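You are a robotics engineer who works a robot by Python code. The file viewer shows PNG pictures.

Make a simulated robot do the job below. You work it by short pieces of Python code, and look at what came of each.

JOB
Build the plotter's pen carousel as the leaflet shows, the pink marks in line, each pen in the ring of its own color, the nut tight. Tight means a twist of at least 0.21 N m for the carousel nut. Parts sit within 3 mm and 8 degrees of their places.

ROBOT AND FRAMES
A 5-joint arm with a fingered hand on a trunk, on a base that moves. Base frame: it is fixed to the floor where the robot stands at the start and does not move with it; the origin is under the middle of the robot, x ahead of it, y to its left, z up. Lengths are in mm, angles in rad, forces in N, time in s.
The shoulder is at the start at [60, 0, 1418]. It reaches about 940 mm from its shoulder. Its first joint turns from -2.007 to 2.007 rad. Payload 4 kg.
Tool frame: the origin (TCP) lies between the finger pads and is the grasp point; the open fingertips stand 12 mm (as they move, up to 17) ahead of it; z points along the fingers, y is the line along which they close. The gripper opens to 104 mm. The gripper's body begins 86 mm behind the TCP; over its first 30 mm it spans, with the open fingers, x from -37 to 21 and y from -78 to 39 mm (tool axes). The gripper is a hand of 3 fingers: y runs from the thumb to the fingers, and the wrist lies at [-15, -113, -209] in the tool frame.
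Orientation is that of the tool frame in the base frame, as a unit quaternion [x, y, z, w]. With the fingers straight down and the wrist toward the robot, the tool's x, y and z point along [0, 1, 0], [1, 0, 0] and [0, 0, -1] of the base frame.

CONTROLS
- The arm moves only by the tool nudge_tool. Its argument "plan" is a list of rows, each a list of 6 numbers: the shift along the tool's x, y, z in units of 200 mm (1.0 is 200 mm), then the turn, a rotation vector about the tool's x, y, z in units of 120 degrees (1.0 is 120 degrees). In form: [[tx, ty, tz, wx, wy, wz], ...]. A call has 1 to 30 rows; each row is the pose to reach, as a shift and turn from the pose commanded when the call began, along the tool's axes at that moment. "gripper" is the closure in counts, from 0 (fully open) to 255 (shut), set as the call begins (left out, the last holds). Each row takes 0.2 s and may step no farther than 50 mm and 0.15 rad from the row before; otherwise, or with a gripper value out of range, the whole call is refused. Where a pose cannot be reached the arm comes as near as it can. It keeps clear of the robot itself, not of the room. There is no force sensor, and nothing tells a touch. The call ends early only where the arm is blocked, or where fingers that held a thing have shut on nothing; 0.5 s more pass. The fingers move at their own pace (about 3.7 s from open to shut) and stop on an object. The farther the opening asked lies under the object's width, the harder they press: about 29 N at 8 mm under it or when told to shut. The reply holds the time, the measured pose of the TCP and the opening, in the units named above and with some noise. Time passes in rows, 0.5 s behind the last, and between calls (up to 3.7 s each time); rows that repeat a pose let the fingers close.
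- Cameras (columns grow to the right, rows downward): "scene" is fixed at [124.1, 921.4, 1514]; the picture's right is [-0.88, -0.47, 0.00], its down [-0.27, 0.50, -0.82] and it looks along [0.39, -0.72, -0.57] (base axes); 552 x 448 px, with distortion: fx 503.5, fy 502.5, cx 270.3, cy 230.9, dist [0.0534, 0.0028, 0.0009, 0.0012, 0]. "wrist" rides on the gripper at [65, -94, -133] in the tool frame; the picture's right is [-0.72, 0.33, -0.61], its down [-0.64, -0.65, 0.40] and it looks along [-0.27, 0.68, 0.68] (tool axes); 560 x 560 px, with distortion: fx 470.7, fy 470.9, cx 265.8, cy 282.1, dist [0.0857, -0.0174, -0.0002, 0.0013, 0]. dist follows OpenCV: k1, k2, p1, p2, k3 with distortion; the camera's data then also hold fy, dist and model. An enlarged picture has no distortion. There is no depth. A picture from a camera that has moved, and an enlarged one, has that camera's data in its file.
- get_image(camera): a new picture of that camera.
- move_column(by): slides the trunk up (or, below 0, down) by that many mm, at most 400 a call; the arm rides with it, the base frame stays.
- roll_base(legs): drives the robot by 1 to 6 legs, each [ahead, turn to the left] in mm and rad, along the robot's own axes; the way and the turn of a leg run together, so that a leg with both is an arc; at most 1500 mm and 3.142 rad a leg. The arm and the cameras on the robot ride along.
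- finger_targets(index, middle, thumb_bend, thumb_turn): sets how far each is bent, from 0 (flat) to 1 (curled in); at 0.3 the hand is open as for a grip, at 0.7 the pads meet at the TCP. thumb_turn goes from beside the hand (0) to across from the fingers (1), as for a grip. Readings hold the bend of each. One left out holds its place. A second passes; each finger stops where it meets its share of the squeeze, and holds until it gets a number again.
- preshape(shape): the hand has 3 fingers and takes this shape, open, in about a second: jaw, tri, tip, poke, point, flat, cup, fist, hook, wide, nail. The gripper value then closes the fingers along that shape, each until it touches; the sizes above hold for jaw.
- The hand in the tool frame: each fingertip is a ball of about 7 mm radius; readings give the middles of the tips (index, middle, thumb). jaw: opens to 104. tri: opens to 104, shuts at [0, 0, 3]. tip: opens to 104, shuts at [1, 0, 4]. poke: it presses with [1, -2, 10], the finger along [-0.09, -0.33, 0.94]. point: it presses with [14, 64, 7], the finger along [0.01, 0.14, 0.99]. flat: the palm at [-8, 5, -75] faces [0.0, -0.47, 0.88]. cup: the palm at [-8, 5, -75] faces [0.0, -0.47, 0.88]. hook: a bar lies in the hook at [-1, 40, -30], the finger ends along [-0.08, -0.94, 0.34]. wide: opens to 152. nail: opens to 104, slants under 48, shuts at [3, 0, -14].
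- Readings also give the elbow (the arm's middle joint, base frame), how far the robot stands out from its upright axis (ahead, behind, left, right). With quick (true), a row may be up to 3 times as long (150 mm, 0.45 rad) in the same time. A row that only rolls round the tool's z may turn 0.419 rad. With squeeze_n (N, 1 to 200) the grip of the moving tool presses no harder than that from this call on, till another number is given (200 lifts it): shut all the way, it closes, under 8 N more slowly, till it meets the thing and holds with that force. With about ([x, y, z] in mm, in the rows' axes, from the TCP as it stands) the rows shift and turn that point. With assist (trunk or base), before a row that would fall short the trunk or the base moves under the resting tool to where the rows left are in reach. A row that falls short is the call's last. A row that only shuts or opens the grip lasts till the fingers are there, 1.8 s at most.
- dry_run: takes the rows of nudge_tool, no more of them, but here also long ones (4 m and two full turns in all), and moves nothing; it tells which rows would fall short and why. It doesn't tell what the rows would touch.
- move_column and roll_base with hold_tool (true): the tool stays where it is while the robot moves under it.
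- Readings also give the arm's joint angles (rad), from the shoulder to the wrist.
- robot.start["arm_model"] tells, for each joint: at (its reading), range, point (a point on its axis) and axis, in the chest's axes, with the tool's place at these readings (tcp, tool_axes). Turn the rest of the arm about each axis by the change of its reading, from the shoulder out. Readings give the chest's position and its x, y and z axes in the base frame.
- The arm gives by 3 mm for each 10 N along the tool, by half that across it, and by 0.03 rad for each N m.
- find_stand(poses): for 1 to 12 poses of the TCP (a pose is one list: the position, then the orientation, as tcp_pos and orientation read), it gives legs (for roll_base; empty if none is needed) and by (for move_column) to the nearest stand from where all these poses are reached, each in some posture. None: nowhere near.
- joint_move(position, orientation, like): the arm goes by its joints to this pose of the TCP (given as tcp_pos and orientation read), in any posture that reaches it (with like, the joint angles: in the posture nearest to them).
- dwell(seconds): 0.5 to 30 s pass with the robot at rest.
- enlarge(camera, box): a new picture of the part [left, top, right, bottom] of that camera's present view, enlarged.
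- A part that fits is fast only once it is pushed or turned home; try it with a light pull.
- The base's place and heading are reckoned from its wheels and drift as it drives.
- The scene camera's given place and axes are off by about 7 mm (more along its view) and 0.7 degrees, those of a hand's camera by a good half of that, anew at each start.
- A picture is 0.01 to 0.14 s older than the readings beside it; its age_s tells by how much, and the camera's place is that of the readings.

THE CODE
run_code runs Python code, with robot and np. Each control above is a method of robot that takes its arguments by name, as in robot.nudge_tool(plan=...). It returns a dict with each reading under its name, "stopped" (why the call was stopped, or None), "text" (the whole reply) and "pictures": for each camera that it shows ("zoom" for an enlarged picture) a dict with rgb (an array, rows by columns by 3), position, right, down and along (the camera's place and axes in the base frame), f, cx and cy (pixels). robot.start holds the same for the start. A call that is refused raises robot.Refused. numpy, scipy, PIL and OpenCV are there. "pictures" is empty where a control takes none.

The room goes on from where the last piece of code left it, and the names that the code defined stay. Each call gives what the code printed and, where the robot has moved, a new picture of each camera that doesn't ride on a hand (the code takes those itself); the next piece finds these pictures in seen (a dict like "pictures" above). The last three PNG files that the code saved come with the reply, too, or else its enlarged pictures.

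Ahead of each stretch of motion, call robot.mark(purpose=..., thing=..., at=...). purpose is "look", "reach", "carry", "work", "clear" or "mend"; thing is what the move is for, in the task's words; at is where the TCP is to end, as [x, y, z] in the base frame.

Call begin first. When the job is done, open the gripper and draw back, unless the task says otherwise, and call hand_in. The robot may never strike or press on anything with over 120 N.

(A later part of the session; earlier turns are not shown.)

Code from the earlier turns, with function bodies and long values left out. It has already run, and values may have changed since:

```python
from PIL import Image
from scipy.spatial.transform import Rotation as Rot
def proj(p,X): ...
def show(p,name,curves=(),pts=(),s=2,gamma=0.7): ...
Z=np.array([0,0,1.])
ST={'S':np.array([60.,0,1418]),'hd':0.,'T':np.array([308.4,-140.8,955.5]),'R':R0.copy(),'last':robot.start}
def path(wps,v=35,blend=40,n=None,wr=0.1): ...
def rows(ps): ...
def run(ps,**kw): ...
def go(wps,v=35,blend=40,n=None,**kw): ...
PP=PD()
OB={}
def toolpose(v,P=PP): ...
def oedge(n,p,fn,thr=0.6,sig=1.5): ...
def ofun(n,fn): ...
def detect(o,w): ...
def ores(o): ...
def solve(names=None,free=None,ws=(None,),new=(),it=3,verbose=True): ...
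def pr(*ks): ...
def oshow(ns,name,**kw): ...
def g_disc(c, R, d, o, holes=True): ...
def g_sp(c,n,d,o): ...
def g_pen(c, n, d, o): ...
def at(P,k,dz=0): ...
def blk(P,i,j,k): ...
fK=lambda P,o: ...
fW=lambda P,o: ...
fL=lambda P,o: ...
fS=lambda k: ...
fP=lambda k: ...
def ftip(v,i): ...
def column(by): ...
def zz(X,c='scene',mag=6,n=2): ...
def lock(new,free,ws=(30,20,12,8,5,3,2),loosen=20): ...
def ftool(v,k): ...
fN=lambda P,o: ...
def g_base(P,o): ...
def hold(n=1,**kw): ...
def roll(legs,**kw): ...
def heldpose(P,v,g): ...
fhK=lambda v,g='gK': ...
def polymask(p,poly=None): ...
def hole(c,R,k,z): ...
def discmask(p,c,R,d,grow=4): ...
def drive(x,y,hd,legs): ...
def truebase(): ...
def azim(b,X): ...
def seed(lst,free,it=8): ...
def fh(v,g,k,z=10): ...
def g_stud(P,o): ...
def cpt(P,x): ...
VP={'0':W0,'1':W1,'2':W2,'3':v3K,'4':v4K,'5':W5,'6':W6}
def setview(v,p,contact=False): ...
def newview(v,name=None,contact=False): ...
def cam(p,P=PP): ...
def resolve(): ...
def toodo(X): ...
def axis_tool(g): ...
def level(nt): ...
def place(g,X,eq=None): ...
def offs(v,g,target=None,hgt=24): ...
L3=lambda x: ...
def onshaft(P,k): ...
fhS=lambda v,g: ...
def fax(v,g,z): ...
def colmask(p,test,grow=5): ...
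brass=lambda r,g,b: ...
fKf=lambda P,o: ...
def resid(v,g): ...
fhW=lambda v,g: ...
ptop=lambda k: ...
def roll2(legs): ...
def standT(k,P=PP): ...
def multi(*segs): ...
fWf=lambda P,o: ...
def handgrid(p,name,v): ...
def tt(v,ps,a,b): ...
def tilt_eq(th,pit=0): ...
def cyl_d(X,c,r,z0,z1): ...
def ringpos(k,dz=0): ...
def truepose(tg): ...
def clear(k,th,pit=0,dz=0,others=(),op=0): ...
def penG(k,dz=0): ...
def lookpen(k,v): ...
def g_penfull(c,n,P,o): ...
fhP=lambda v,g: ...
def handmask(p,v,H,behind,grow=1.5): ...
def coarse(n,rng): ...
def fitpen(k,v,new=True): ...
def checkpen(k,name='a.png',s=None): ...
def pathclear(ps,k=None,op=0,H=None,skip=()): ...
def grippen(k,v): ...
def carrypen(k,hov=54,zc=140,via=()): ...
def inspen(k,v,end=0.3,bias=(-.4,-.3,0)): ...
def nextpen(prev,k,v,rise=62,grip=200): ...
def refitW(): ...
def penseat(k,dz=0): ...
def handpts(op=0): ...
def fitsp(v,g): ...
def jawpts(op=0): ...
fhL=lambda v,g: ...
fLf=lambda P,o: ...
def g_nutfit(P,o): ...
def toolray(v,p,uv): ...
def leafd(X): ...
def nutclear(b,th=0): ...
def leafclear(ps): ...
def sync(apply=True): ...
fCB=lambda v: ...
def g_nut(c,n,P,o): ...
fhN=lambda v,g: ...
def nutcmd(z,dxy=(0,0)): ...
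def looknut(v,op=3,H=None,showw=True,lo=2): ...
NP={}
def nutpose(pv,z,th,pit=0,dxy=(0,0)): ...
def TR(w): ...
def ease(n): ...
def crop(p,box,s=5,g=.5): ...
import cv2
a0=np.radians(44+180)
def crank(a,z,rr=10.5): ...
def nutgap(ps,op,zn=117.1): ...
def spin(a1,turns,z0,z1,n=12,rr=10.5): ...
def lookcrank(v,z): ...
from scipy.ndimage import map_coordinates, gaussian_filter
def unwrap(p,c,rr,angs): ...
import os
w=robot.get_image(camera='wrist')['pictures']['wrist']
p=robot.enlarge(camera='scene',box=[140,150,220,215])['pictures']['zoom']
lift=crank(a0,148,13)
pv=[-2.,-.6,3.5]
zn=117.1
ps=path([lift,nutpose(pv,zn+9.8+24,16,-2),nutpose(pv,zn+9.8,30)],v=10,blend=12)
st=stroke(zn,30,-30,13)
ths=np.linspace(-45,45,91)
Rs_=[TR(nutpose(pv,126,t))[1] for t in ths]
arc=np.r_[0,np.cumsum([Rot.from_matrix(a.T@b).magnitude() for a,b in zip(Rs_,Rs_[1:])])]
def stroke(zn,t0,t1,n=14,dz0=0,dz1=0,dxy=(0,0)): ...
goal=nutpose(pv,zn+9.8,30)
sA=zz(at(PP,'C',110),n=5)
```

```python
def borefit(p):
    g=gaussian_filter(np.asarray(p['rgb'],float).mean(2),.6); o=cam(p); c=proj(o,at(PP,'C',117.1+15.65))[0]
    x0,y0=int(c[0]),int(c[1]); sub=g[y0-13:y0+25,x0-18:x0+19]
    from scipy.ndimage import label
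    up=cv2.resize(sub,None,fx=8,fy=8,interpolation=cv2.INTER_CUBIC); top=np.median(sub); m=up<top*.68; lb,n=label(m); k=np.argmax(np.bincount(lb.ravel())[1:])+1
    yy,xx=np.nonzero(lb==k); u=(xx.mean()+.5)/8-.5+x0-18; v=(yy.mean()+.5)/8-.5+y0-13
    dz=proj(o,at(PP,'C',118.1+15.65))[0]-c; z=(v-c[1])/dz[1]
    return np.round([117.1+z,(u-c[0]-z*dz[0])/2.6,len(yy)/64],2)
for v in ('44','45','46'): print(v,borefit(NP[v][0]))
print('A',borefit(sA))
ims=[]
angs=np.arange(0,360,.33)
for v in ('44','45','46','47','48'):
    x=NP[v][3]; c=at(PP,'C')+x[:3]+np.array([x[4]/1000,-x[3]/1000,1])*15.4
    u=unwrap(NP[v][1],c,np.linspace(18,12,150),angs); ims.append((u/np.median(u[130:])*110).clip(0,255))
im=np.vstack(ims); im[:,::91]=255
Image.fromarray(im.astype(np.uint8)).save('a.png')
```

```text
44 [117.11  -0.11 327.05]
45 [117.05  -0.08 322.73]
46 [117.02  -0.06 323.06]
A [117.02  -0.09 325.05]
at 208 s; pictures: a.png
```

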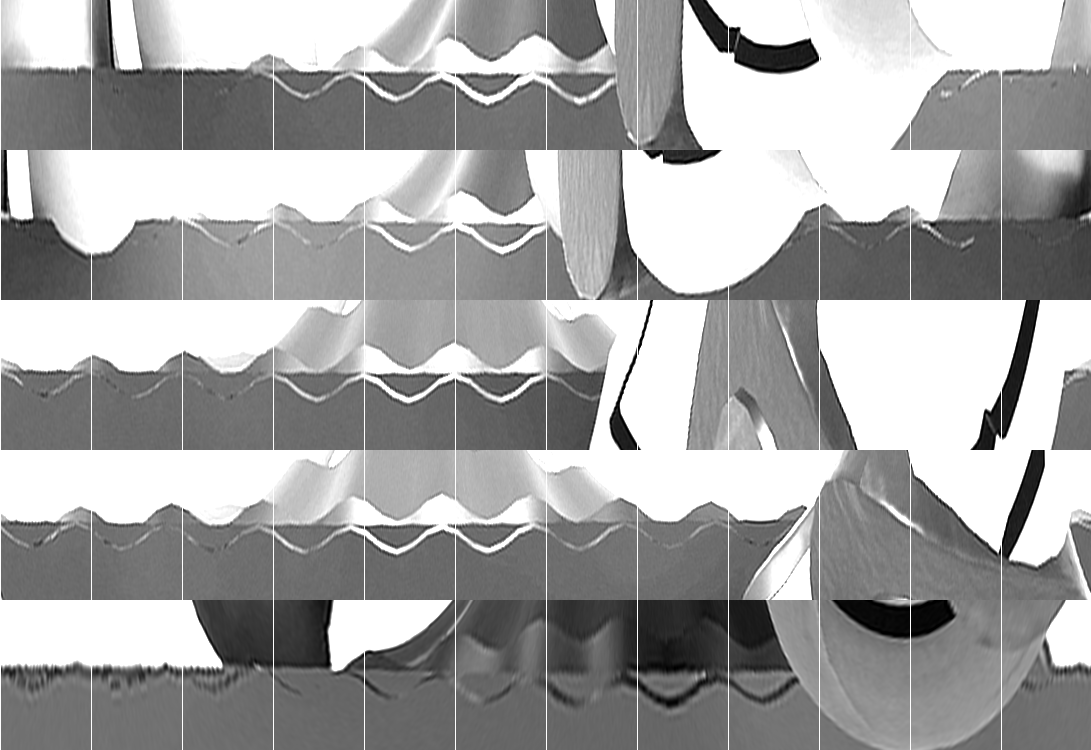

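```python
zn=117.0; dl=np.array([.4,.2,-1.0])
st=stroke(zn,30,-30,14,.6,-.2)
robot.mark(purpose='work',thing='carousel nut',at=L3(st[-1][0]))
p0=TR(nutpose(pv,zn+9.8+.6,30))
r=run([p0]*3+st,gripper=210,squeeze_n=18)
PP['Nf'][:]=[0,0,116.8,0,0,0]
looknut('49')
def lobes(vs,name='c.png'):
    ims=[]
    for v in vs:
        x=NP[v][3]; c=at(PP,'C')+x[:3]+np.array([x[4]/1000,-x[3]/1000,1])*15.4
        u=unwrap(NP[v][1],c,np.linspace(18,12,150),angs); ims.append((u/np.median(u[130:])*110).clip(0,255))
    im=np.vstack(ims); im[:,::91]=255; Image.fromarray(im.astype(np.uint8)).save(name)
print(borefit(NP['49'][0])); lobes(['47','49'])
```

```text
t 211.7 stopped None cmd [561.875 219.033 981.609] err [ 0.725  1.667 -1.409] rot err mrad [-0.666  0.098 -0.972] open 21.9 tips [[7.0, 15.9, 4.3], [-12.9, 17.2, 3.1], [1.0, -21.7, 3.3]] bend [0.63, 0.63, 0.6, 1.0]
{'sLf': (0.24, 129)}
{'nL': (0.28, 59)}
seed [-0.063 -0.049  0.102  0.004]
{'ns': (0.27, 131), 'nw': (0.27, 104)}
Lf [-0.791 -0.471 93.997 -0.639  1.281 -0.   ] +- 0
Nf [  0.293  -0.297 116.654  -4.013  -7.092   0.   ] +- [0.13 0.12 0.08 8.07 8.6  0.01]
tool - cmd [ 1.312  1.604 -1.932] rot [-0.8    0.459 -0.15 ] nut in tool [-7.888 -1.435 10.512]
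[116.82  -0.11 325.41]
at 212 s; pictures: scene, a.png, b.png, c.png
```

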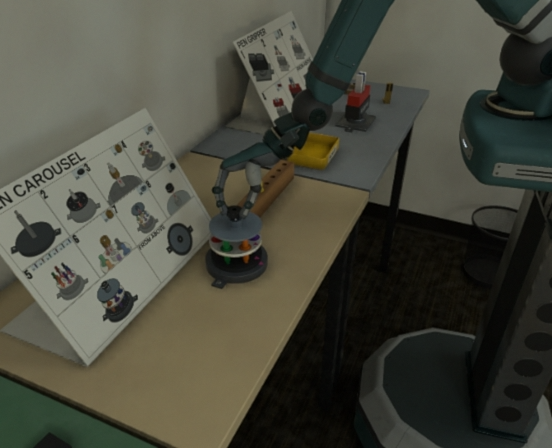

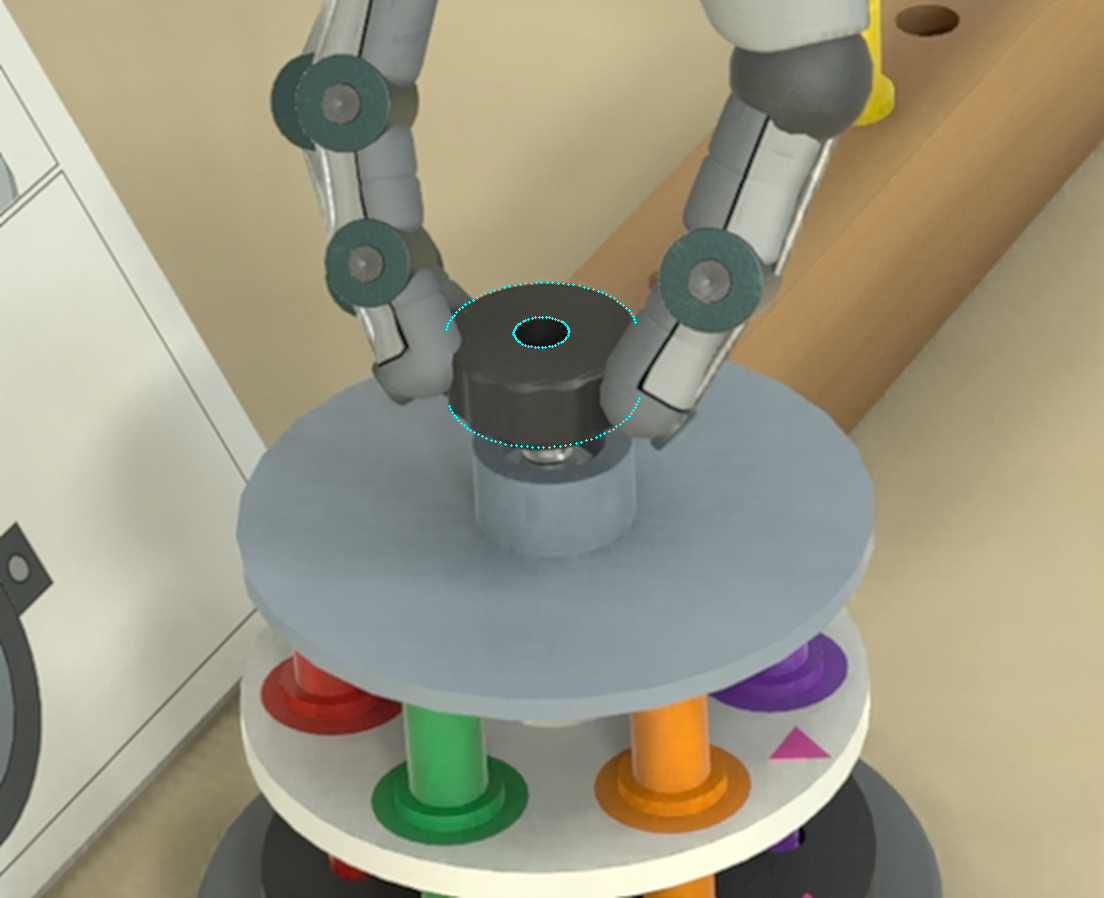

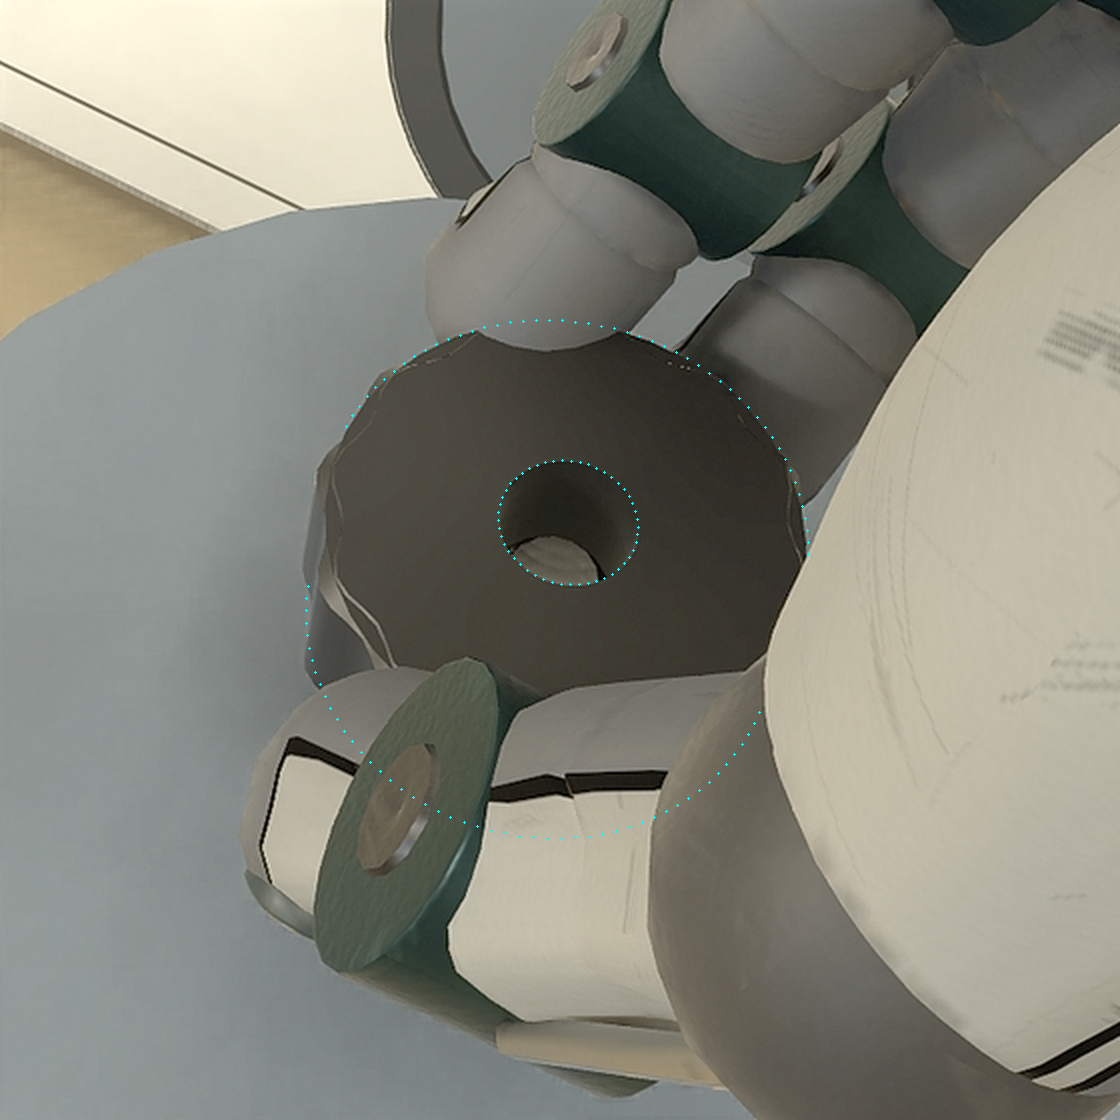

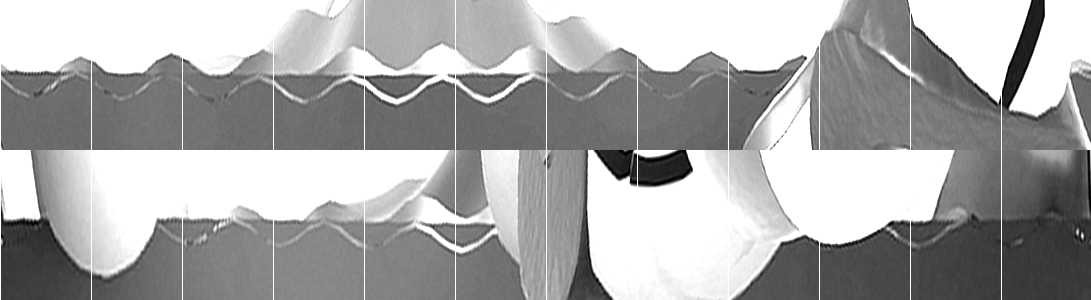

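```python
dl=np.array([.3,.4,-.9])
def rubpose(x,y,zn,th=0): return TR(nutpose([-x,-y-.4,3.5],zn+9.8,th))
tt_=np.linspace(0,2*np.pi,2001); sx=2.5+24.5*np.sign(np.cos(tt_))*np.abs(np.cos(tt_))**(2/5); sy=-9.2*np.sign(np.sin(tt_))*np.abs(np.sin(tt_))**(2/5)
sl=np.r_[0,np.cumsum(np.hypot(np.diff(sx),np.diff(sy)))]
def rub(k,z0,dz,n=15):
    out=[]
    for i in range(1,int(round(k*n))+1):
        s_=(i/n%1)*sl[-1]; out.append(rubpose(np.interp(s_,sl,sx),np.interp(s_,sl,sy),max(112,z0-dz*i/n)))
    return out
zn=116.8
back=[rubpose(2,0,zn,-30)]*2+[rubpose(2+25*t*t,0,zn,np.interp(np.interp(-30,ths,arc)*(1-t)+t*np.interp(0,ths,arc),arc,ths)) for t in ease(8)]
ps=back+rub(1,zn,.8)
print(sl[-1],nutgap(ps,9.5,zn))
robot.mark(purpose='work',thing='carousel nut',at=L3(ps[-1][0]))
r=run(ps,gripper=163,squeeze_n=18)
PP['Nf'][:]=[0,0,116.2,0,0,0]
looknut('50',op=9.5); print(borefit(NP['50'][0])); lobes(['49','50'])
```

```text
123.41540984890055 [[ 1.9  1.9  2.   2.3  2.5  1.9  1.8  2.7  4.9  6.4 -0.9 -6.3 -7.3 -7.  -8.4 -5.1  2.1  8.3  0.9 -3.9 -5.6 -3.6  1.2  8.1  6.4]
 [ 9.6  9.6  9.8 10.3 10.9 11.5 12.1 13.  14.2 15.  10.4  8.3  8.   8.   7.8  8.4 11.8 16.6 11.5  9.   8.4  9.  11.4 16.3 14.5]
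 [17.6 17.6 17.9 18.9 20.1 21.4 22.3 22.7 22.4 22.  21.9 21.9 21.8 21.8 21.7 21.7 21.6 21.6 21.5 21.5 21.4 21.4 21.3 21.3 21.2]]
t 217.8 stopped None cmd [542.636 238.225 980.178] err [-0.236 -0.025  0.522] rot err mrad [-1.077  2.615  3.247] open 35.3 tips [[6.1, 26.0, 4.2], [-11.1, 25.0, 4.4], [0.0, -27.0, 3.1]] bend [0.55, 0.56, 0.56, 1.0]
{'sLf': (0.24, 113)}
{'nL': (0.26, 66)}
seed [ 2.362 -1.282  5.61  12.906]
{'ns': (0.66, 81), 'nw': (0.31, 14)}
Lf [-0.784 -0.478 93.995 -0.533  0.96   0.   ] +- 0
Nf [  0.582  -2.558 107.994   2.546  13.974   0.   ] +- [ 0.29  0.22  0.18 15.92 20.44  0.01]
tool - cmd [-0.165  0.453  0.577] rot [-1.371  3.018  1.54 ] nut in tool [-29.593  -1.523  22.752]
[116.35  -0.1  322.66]
at 218 s; pictures: scene, a.png, b.png, c.png
```

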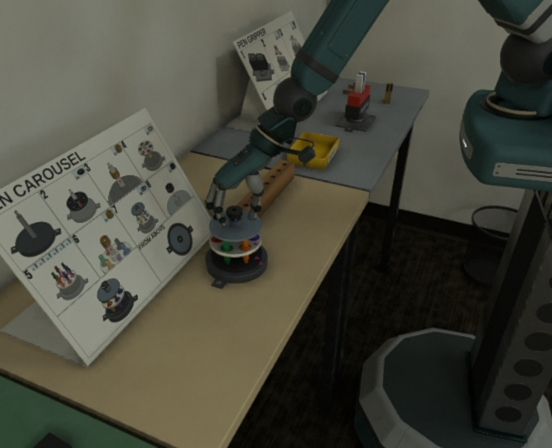

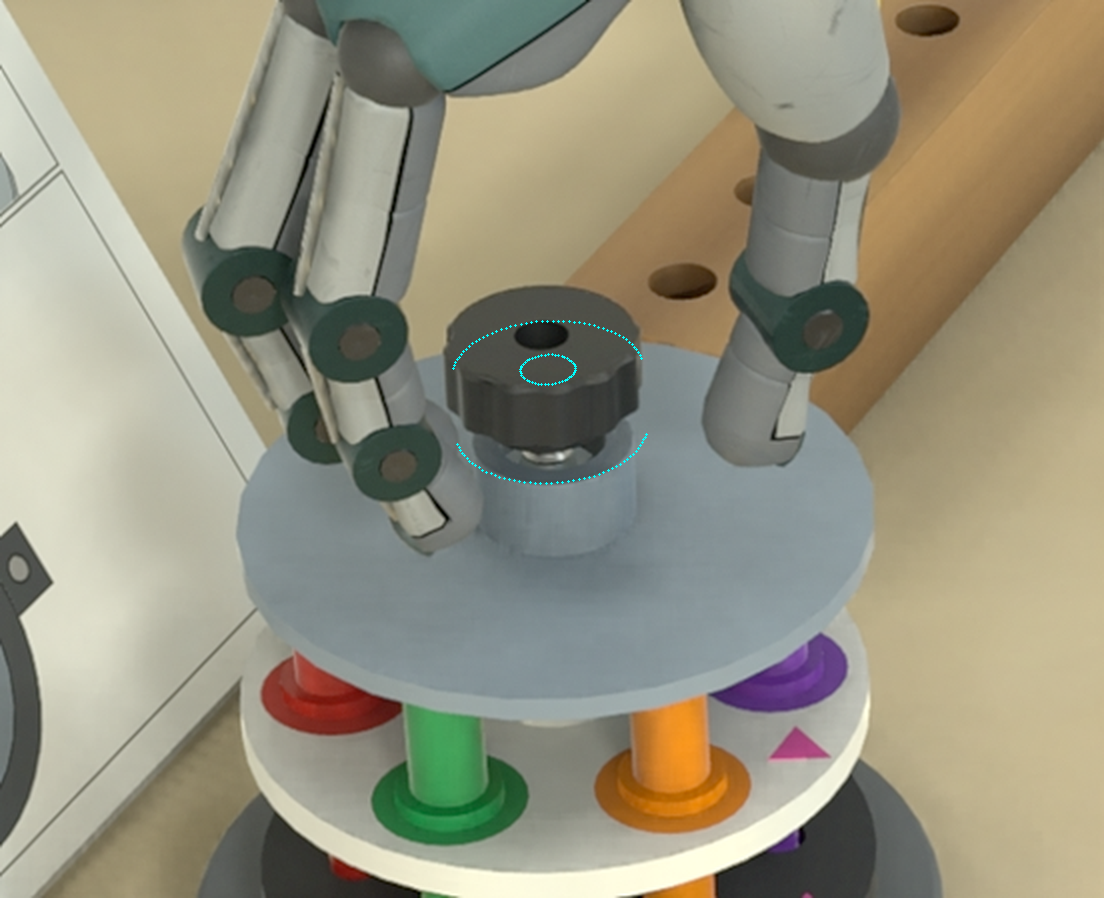

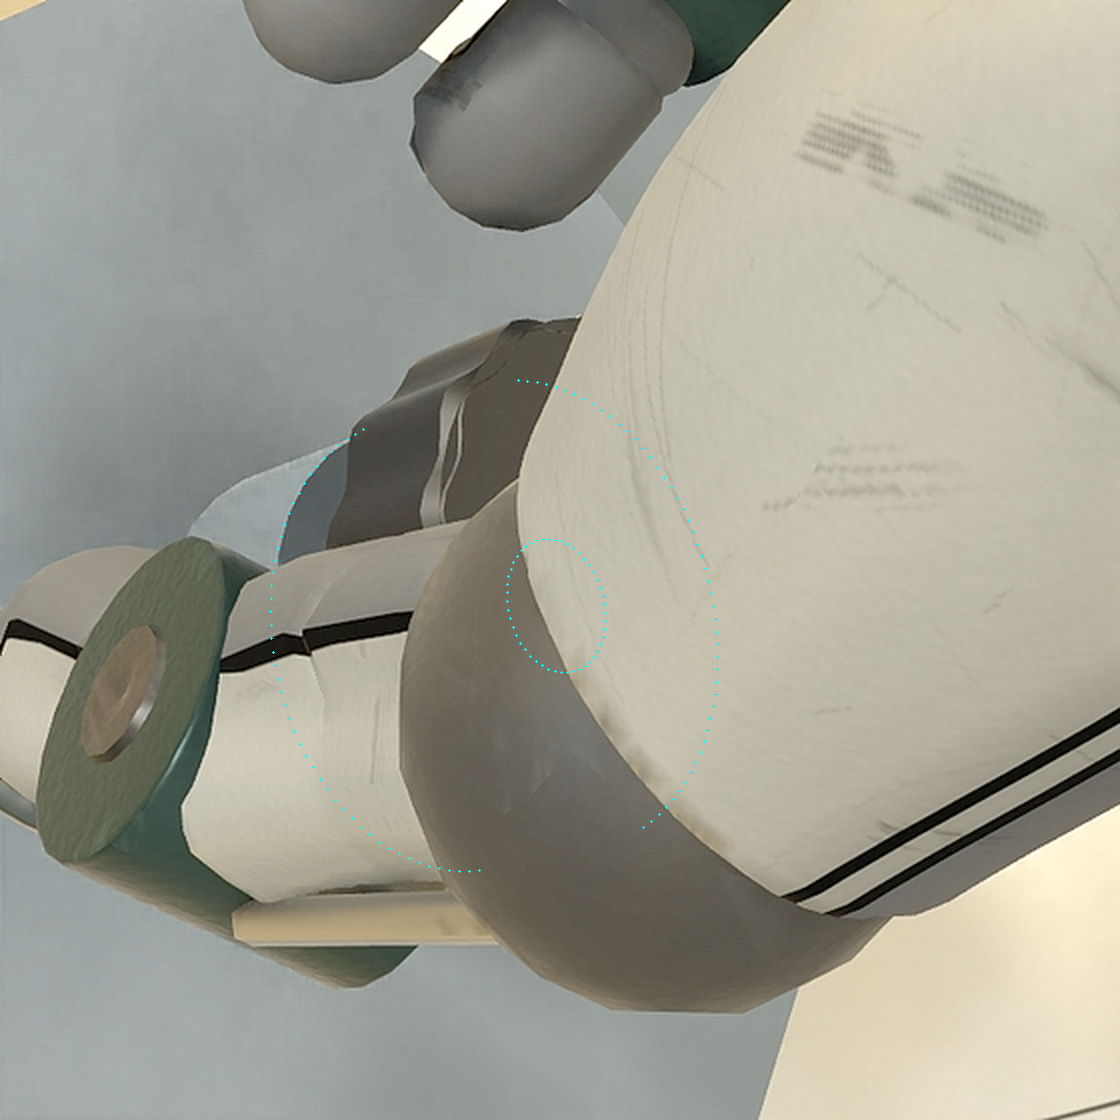

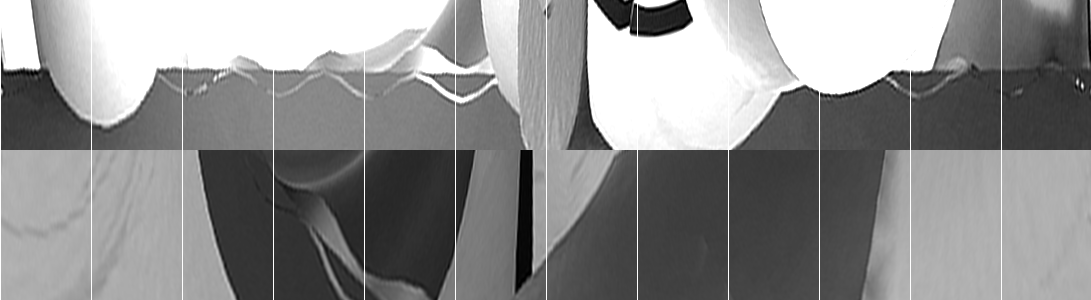

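```python
sy=sy/9.2*9.8; sl=np.r_[0,np.cumsum(np.hypot(np.diff(sx),np.diff(sy)))]
zn=116.35; rate=.5; SP=[]
for it in range(6):
    k=2 if zn-112>1.5*rate else 1
    ps=rub(k,zn,rate)
    robot.mark(purpose='work',thing='carousel nut',at=L3(ps[-1][0]))
    r=run(ps)
    s=zz(at(PP,'C',110),n=5); SP.append(s); b=borefit(s); d=(zn-b[0])/k; print('nut',b,'per round',d); zn=b[0]
    if r['stopped'] or d<.6*rate or zn<112.25: break
    rate=d
show(s,'a.png')
```

```text
t 224.3 stopped None cmd [542.636 238.225 979.528] err [ 1.064  0.775 -0.128] rot err mrad [-2.156  5.232  0.633] open 38.3 tips [[6.1, 26.0, 4.2], [-10.9, 26.0, 3.8], [-0.1, -26.3, 3.3]] bend [0.55, 0.56, 0.55, 1.0]
nut [115.41  -0.12 319.77] per round 0.46999999999999886
t 230.6 stopped None cmd [542.636 238.225 978.648] err [0.664 1.475 0.652] rot err mrad [-1.078  2.616  0.633] open 37.7 tips [[6.1, 26.0, 4.2], [-10.9, 26.0, 3.8], [0.6, -26.0, 3.5]] bend [0.55, 0.56, 0.55, 1.0]
nut [114.49  -0.13 319.75] per round 0.46000000000000085
t 236.9 stopped None cmd [542.636 238.225 977.748] err [ 0.864  0.275 -0.948] rot err mrad [-2.925  3.385  0.633] open 37.1 tips [[6.1, 26.0, 4.2], [-10.9, 26.0, 3.8], [-0.4, -25.9, 3.3]] bend [0.55, 0.56, 0.56, 1.0]
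nut [113.68  -0.09 297.28] per round 0.40499999999999403
t 243.1 stopped None cmd [542.636 238.225 977.048] err [ 0.464  0.475 -1.448] rot err mrad [-2.925  3.385  0.633] open 38.7 tips [[6.1, 26.0, 4.2], [-10.9, 26.0, 3.8], [-0.3, -27.3, 2.7]] bend [0.56, 0.55, 0.55, 1.0]
nut [113.29  -0.06 222.62] per round 0.19500000000000028
at 243 s; pictures: scene, a.png
```

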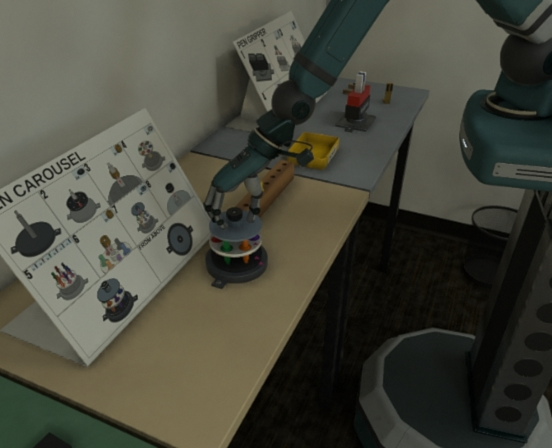

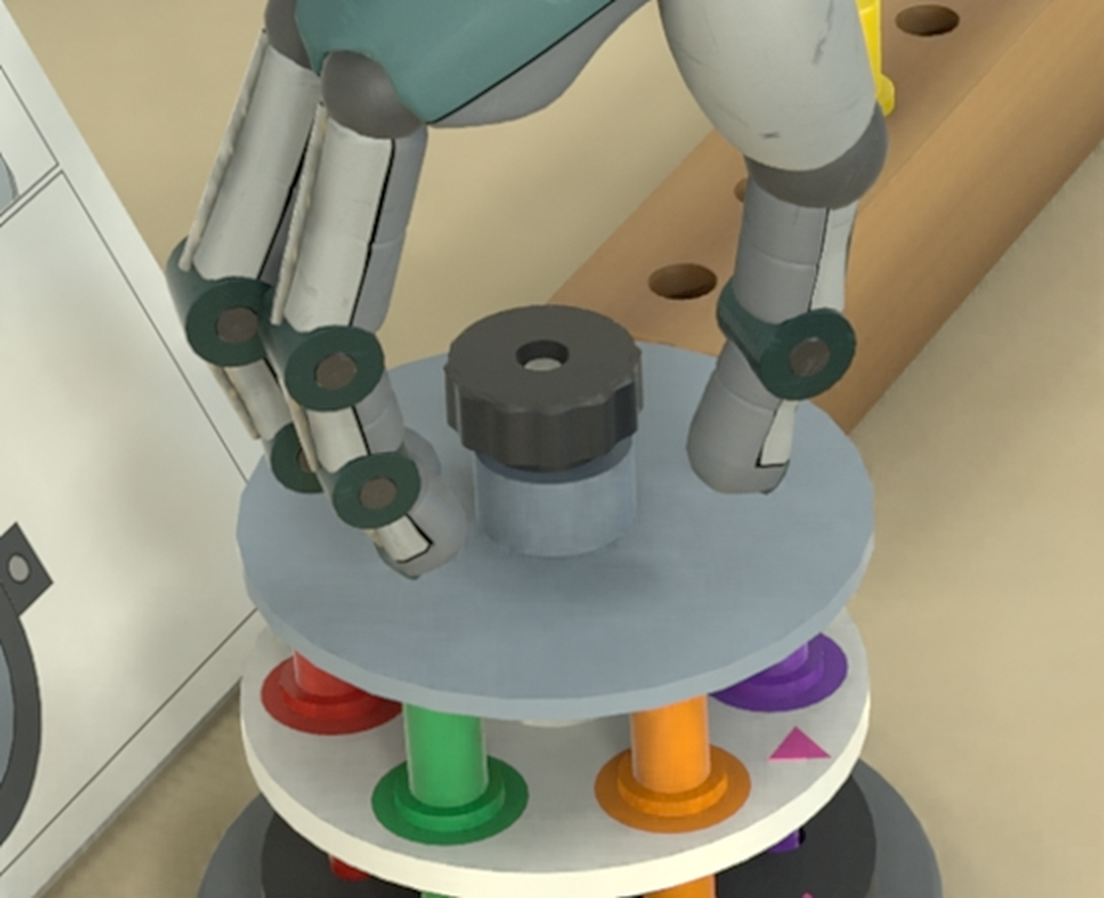

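```python
def rimz(p,z0):
    o=cam(p); g=gaussian_filter(np.asarray(p['rgb'],float).mean(2),.7); res=[]
    for rr,aa,sg in ((15.2,np.arange(303-22,303+23,2),1),(4.4,np.arange(303-45,303+46,5),1)):
        zs=z0+np.arange(-1.3,1.3,.02); A=np.radians(aa)
        prof=np.array([map_coordinates(g,proj(o,at(PP,'C',z+15.65)+np.c_[rr*np.cos(A),rr*np.sin(A),0*A])[:,::-1].T,order=3).mean() for z in zs])
        d=np.gradient(prof)*sg; w=np.clip(d-.4*d.max(),0,None); res.append((w*zs).sum()/w.sum())
    return np.array(res)
off=np.mean([rimz(p,z)-z for p,z in ((NP['50'][0],116.35),(SP[0],115.41),(SP[1],114.49))],0); print(off)
for p,z in ((NP['44'][0],117.1),(NP['45'][0],117.05),(sA,117),(NP['49'][0],116.8),(NP['50'][0],116.35),(SP[0],115.41),(SP[1],114.49),(SP[2],113.6),(SP[3],112.7)): print(z,rimz(p,z)-off)
```

```text
[-0.142 -0.012]
117.1 [117.123 117.113]
117.05 [117.034 117.042]
117 [117.037 117.025]
116.8 [116.8   116.811]
116.35 [116.359 116.347]
115.41 [115.419 115.416]
114.49 [114.471 114.487]
113.6 [113.533 113.562]
112.7 [112.598 112.629]
at 243 s; pictures: none, as the robot has not moved
```

```python
zn=112.61
ps=rub(1,zn,.47)
robot.mark(purpose='work',thing='carousel nut',at=L3(ps[-1][0]))
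r=run(ps)
s=zz(at(PP,'C',110),n=5); SP.append(s); print(rimz(s,112.2)-off)
def look2(v,z,op=9.5):
    newview(v,contact=True); H=jawpts(op); s=zz(at(PP,'C',110),n=5); zz_=rimz(s,z)-off
    PP['Nf'][:]=[.1,-.1,z,0,0,0]; c=onshaft(PP,'Nf')[0]
    w=zz(c+10*Z,'wrist',3,4); wc=zz(at(PP,'C',95),'wrist',1.7,2)
    oedge('nL',wc,fLf,.4,sig=2); OB['nL']['mask']=handmask(wc,v,H,at(PP,'C',0),3)&discmask(wc,c+4*Z,np.eye(3),[12,17])
    lock(['nL'],['v'+v],(14,10,6,3,2),2)
    T,R=toolpose(v); Rs,ts=standT(ST['stand']); print('nut z',zz_,'tool - cmd',T-(Rs@ST['T']+ts),'rot',1000*Rot.from_matrix(R@(Rs@ST['R']).T).as_rotvec())
    NP[v]=(s,w,wc,PP['Nf'].copy()); show(s,'a.png'); show(w,'b.png')
look2('51',112.15); lobes(['49','51'])
```

```text
t 246.5 stopped None cmd [542.636 238.225 976.318] err [0.664 1.075 0.082] rot err mrad [-0.769 -1.847  0.633] open 37.7 tips [[6.1, 26.0, 4.2], [-10.6, 24.5, 3.8], [-0.1, -26.8, 2.9]] bend [0.56, 0.56, 0.55, 1.0]
[112.163 112.18 ]
{'nL': (0.27, 63)}
nut z [112.162 112.184] tool - cmd [ 0.625  0.56  -0.316] rot [ 0.697 -1.086  0.745]
at 246 s; pictures: scene, a.png, b.png, c.png
```

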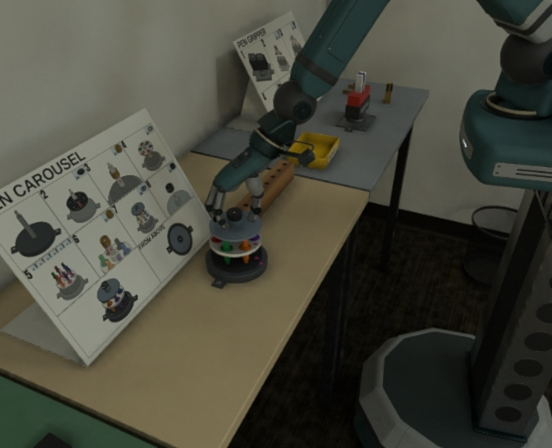

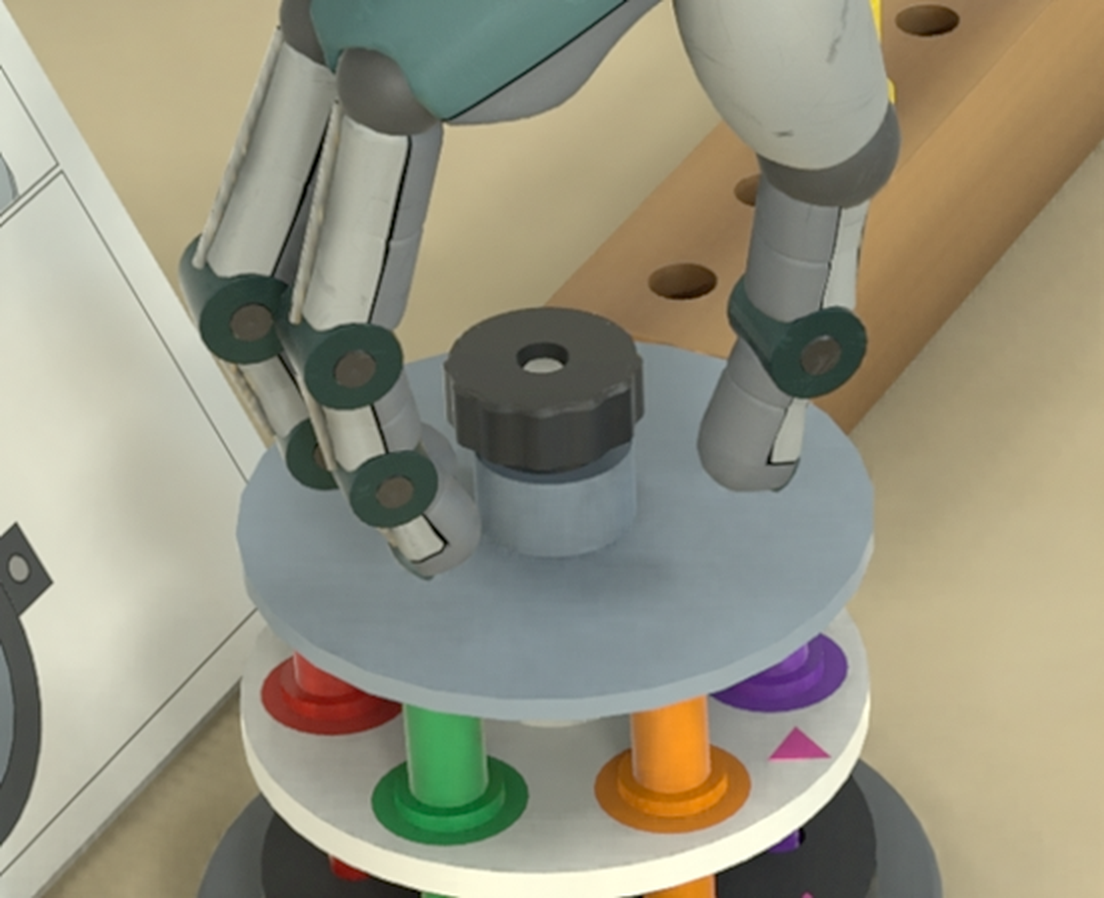

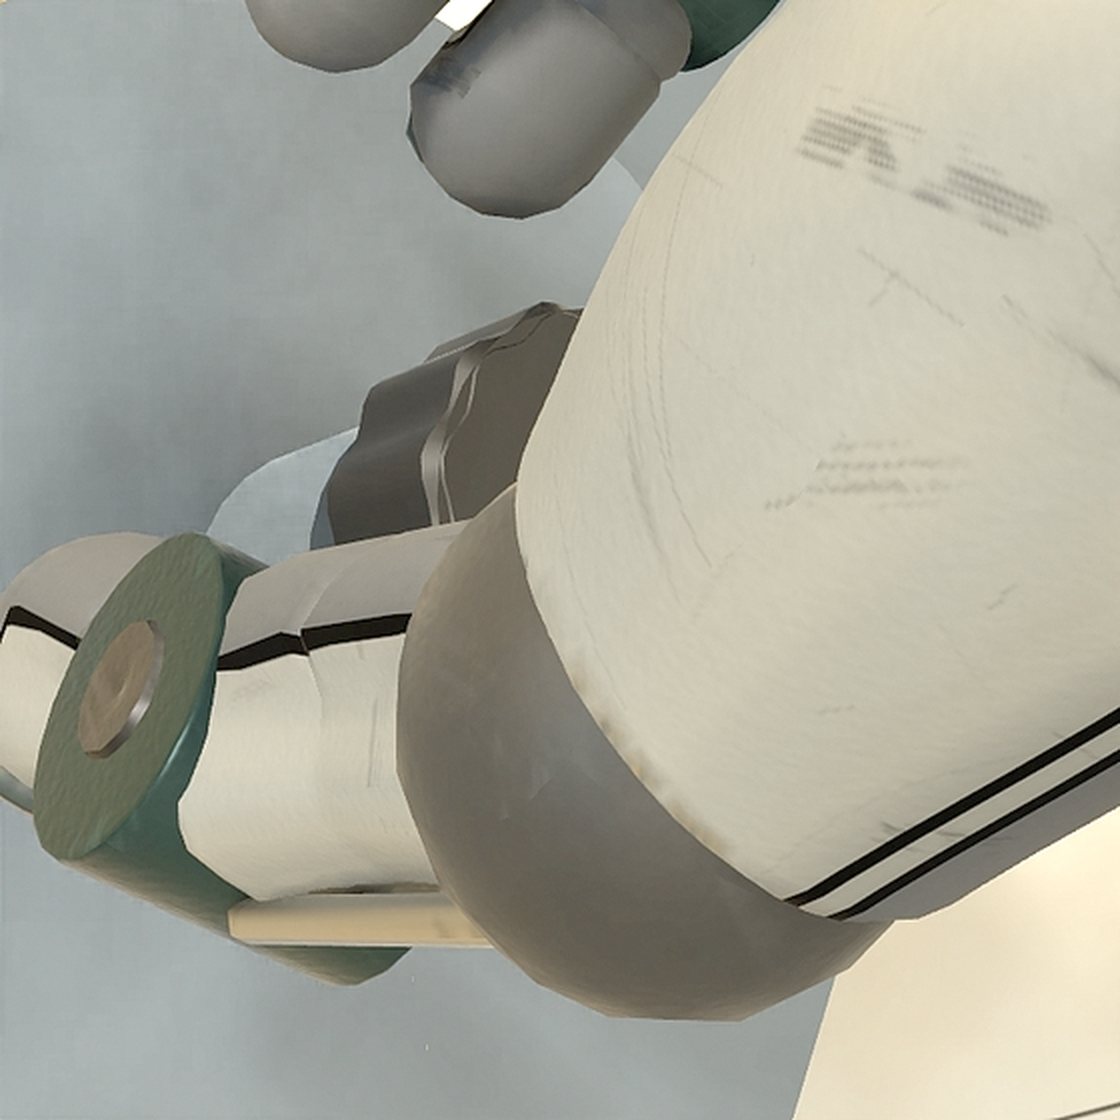

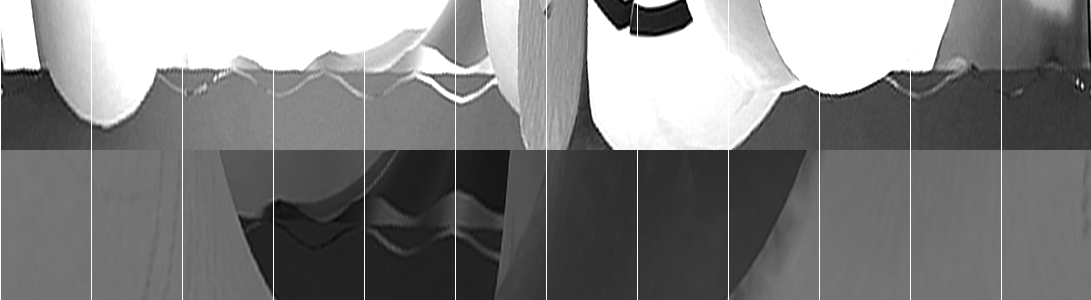

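```python
zn=112.1; dl=np.array([.5,.6,-1.2])
ps=[rubpose(27-25*min(1,1.3*t),0,zn,np.interp(np.interp(26,ths,arc)*t+(1-t)*np.interp(0,ths,arc),arc,ths)) for t in ease(7)]
robot.mark(purpose='reach',thing='carousel nut',at=L3(ps[-1][0]))
r=run(ps)
look2('52',112.17); show(NP['52'][1],'d.png')
st=stroke(zn,26,-26,13,.2,0)
robot.mark(purpose='work',thing='carousel nut',at=L3(st[-1][0]))
r=run([TR(nutpose(pv,zn+10,26))]*3+st,gripper=210,squeeze_n=22)
look2('53',112.0,3); lobes(['51','52','53'])
```

```text
t 248.3 stopped None cmd [558.051 219.825 975.347] err [-0.151  0.375 -0.447] rot err mrad [-1.504  2.199 -0.556] open 38.0 tips [[6.1, 26.0, 4.2], [-10.6, 24.5, 3.8], [-0.1, -27.3, 3.5]] bend [0.56, 0.56, 0.55, 1.0]
{'nL': (0.25, 89)}
nut z [113.436 112.088] tool - cmd [ 0.033 -0.169 -0.188] rot [-2.07   1.966 -0.124]
t 252.6 stopped None cmd [561.713 218.948 977.1  ] err [-0.713  1.652 -0.   ] rot err mrad [ 2.034 -3.455  2.781] open 22.5 tips [[6.5, 17.1, 3.2], [-11.2, 18.8, 2.9], [-0.6, -20.0, 2.1]] bend [0.62, 0.62, 0.62, 1.0]
{'nL': (0.3, 70)}
nut z [111.974 112.032] tool - cmd [-0.064  2.544 -0.607] rot [ 1.462 -2.705  3.28 ]
at 253 s; pictures: scene, a.png, b.png, c.png
```

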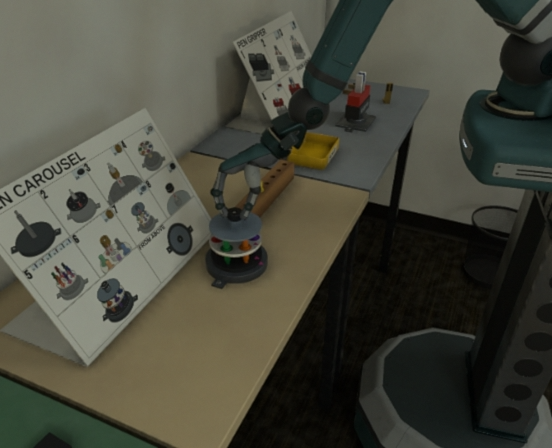

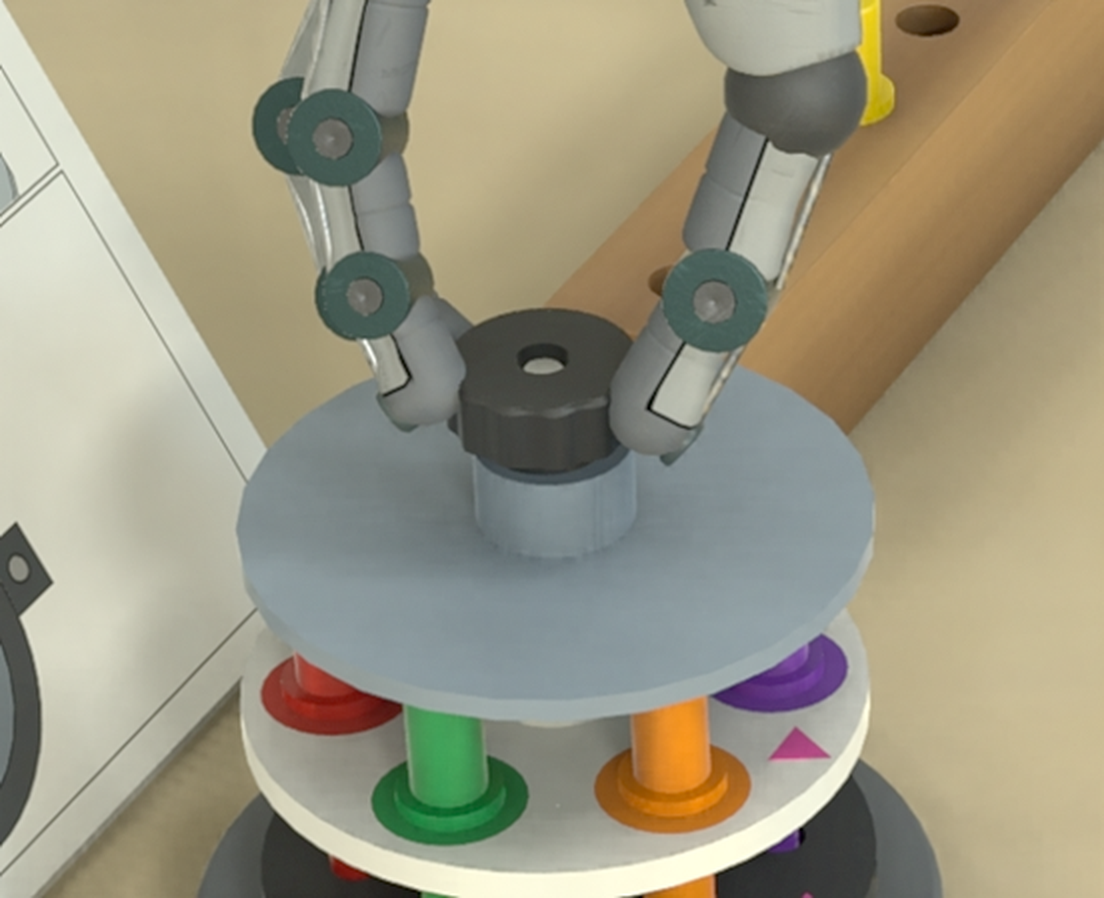

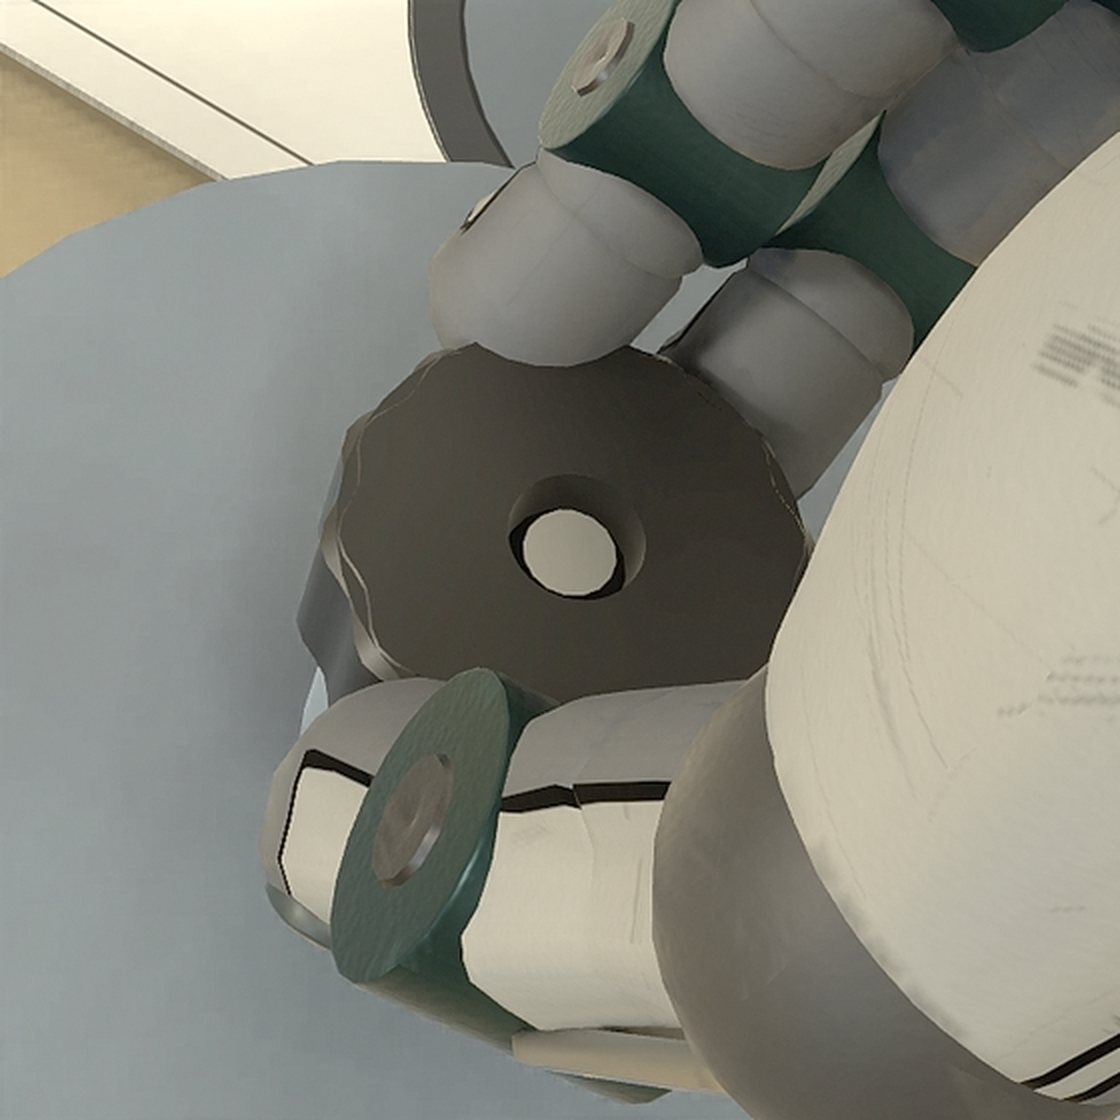

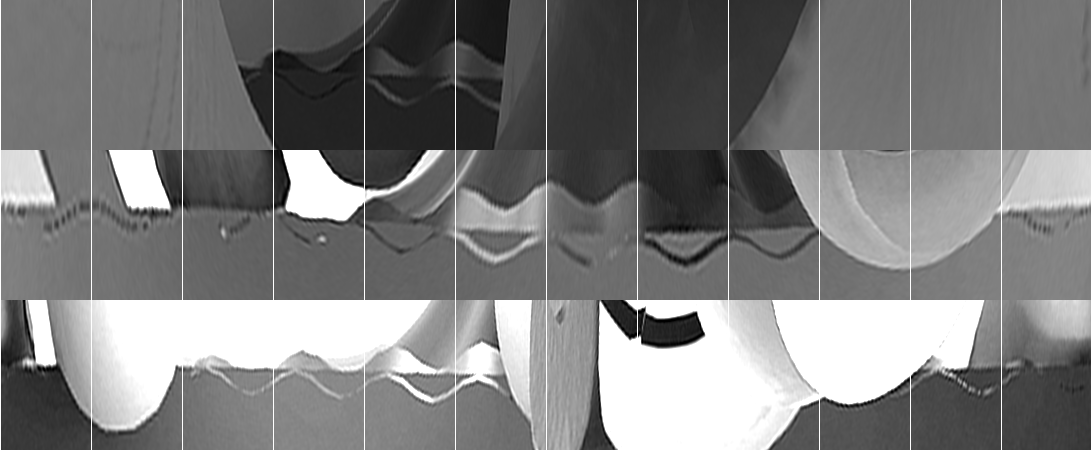

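```python
zn=112.0
def regrip(t0,t1):
    ps=[(ST['T'].copy(),ST['R'].copy())]*3+stroke(zn,t0,t1,12)
    robot.mark(purpose='reach',thing='carousel nut',at=L3(ps[-1][0])); return run(ps,gripper=160)
def twist(t0,t1,n=13,sq=200):
    st=stroke(zn,t0,t1,n)
    robot.mark(purpose='work',thing='carousel nut',at=L3(st[-1][0])); return run([(ST['T'].copy(),ST['R'].copy())]*4+st,gripper=225,squeeze_n=sq)
r=regrip(-26,24); look2('54',112.,10)
r=twist(24,-24); look2('55',112.,3); lobes(['53','54','55'])
```

```text
t 256.6 stopped None cmd [558.231 220.1   975.362] err [-0.331  0.3   -0.762] rot err mrad [ 0.284 -0.527  2.712] open 39.1 tips [[5.7, 28.1, 4.0], [-11.5, 25.7, 4.3], [0.6, -28.1, 2.8]] bend [0.55, 0.55, 0.54, 1.0]
{'nL': (0.25, 94)}
nut z [112.258 111.799] tool - cmd [ 0.39   0.654 -0.615] rot [-1.128 -0.698  2.394]
t 261.1 stopped None cmd [561.671 219.104 976.989] err [-0.671  3.396 -0.689] rot err mrad [-4.21  -3.152 13.839] open 20.1 tips [[7.7, 13.4, 2.4], [-11.3, 17.6, 4.0], [-2.6, -18.3, 1.9]] bend [0.65, 0.62, 0.59, 1.0]
{'nL': (0.25, 68)}
nut z [111.877 111.919] tool - cmd [-0.238  4.007 -1.144] rot [-5.012 -4.664 12.918]
at 261 s; pictures: scene, a.png, b.png, c.png
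```

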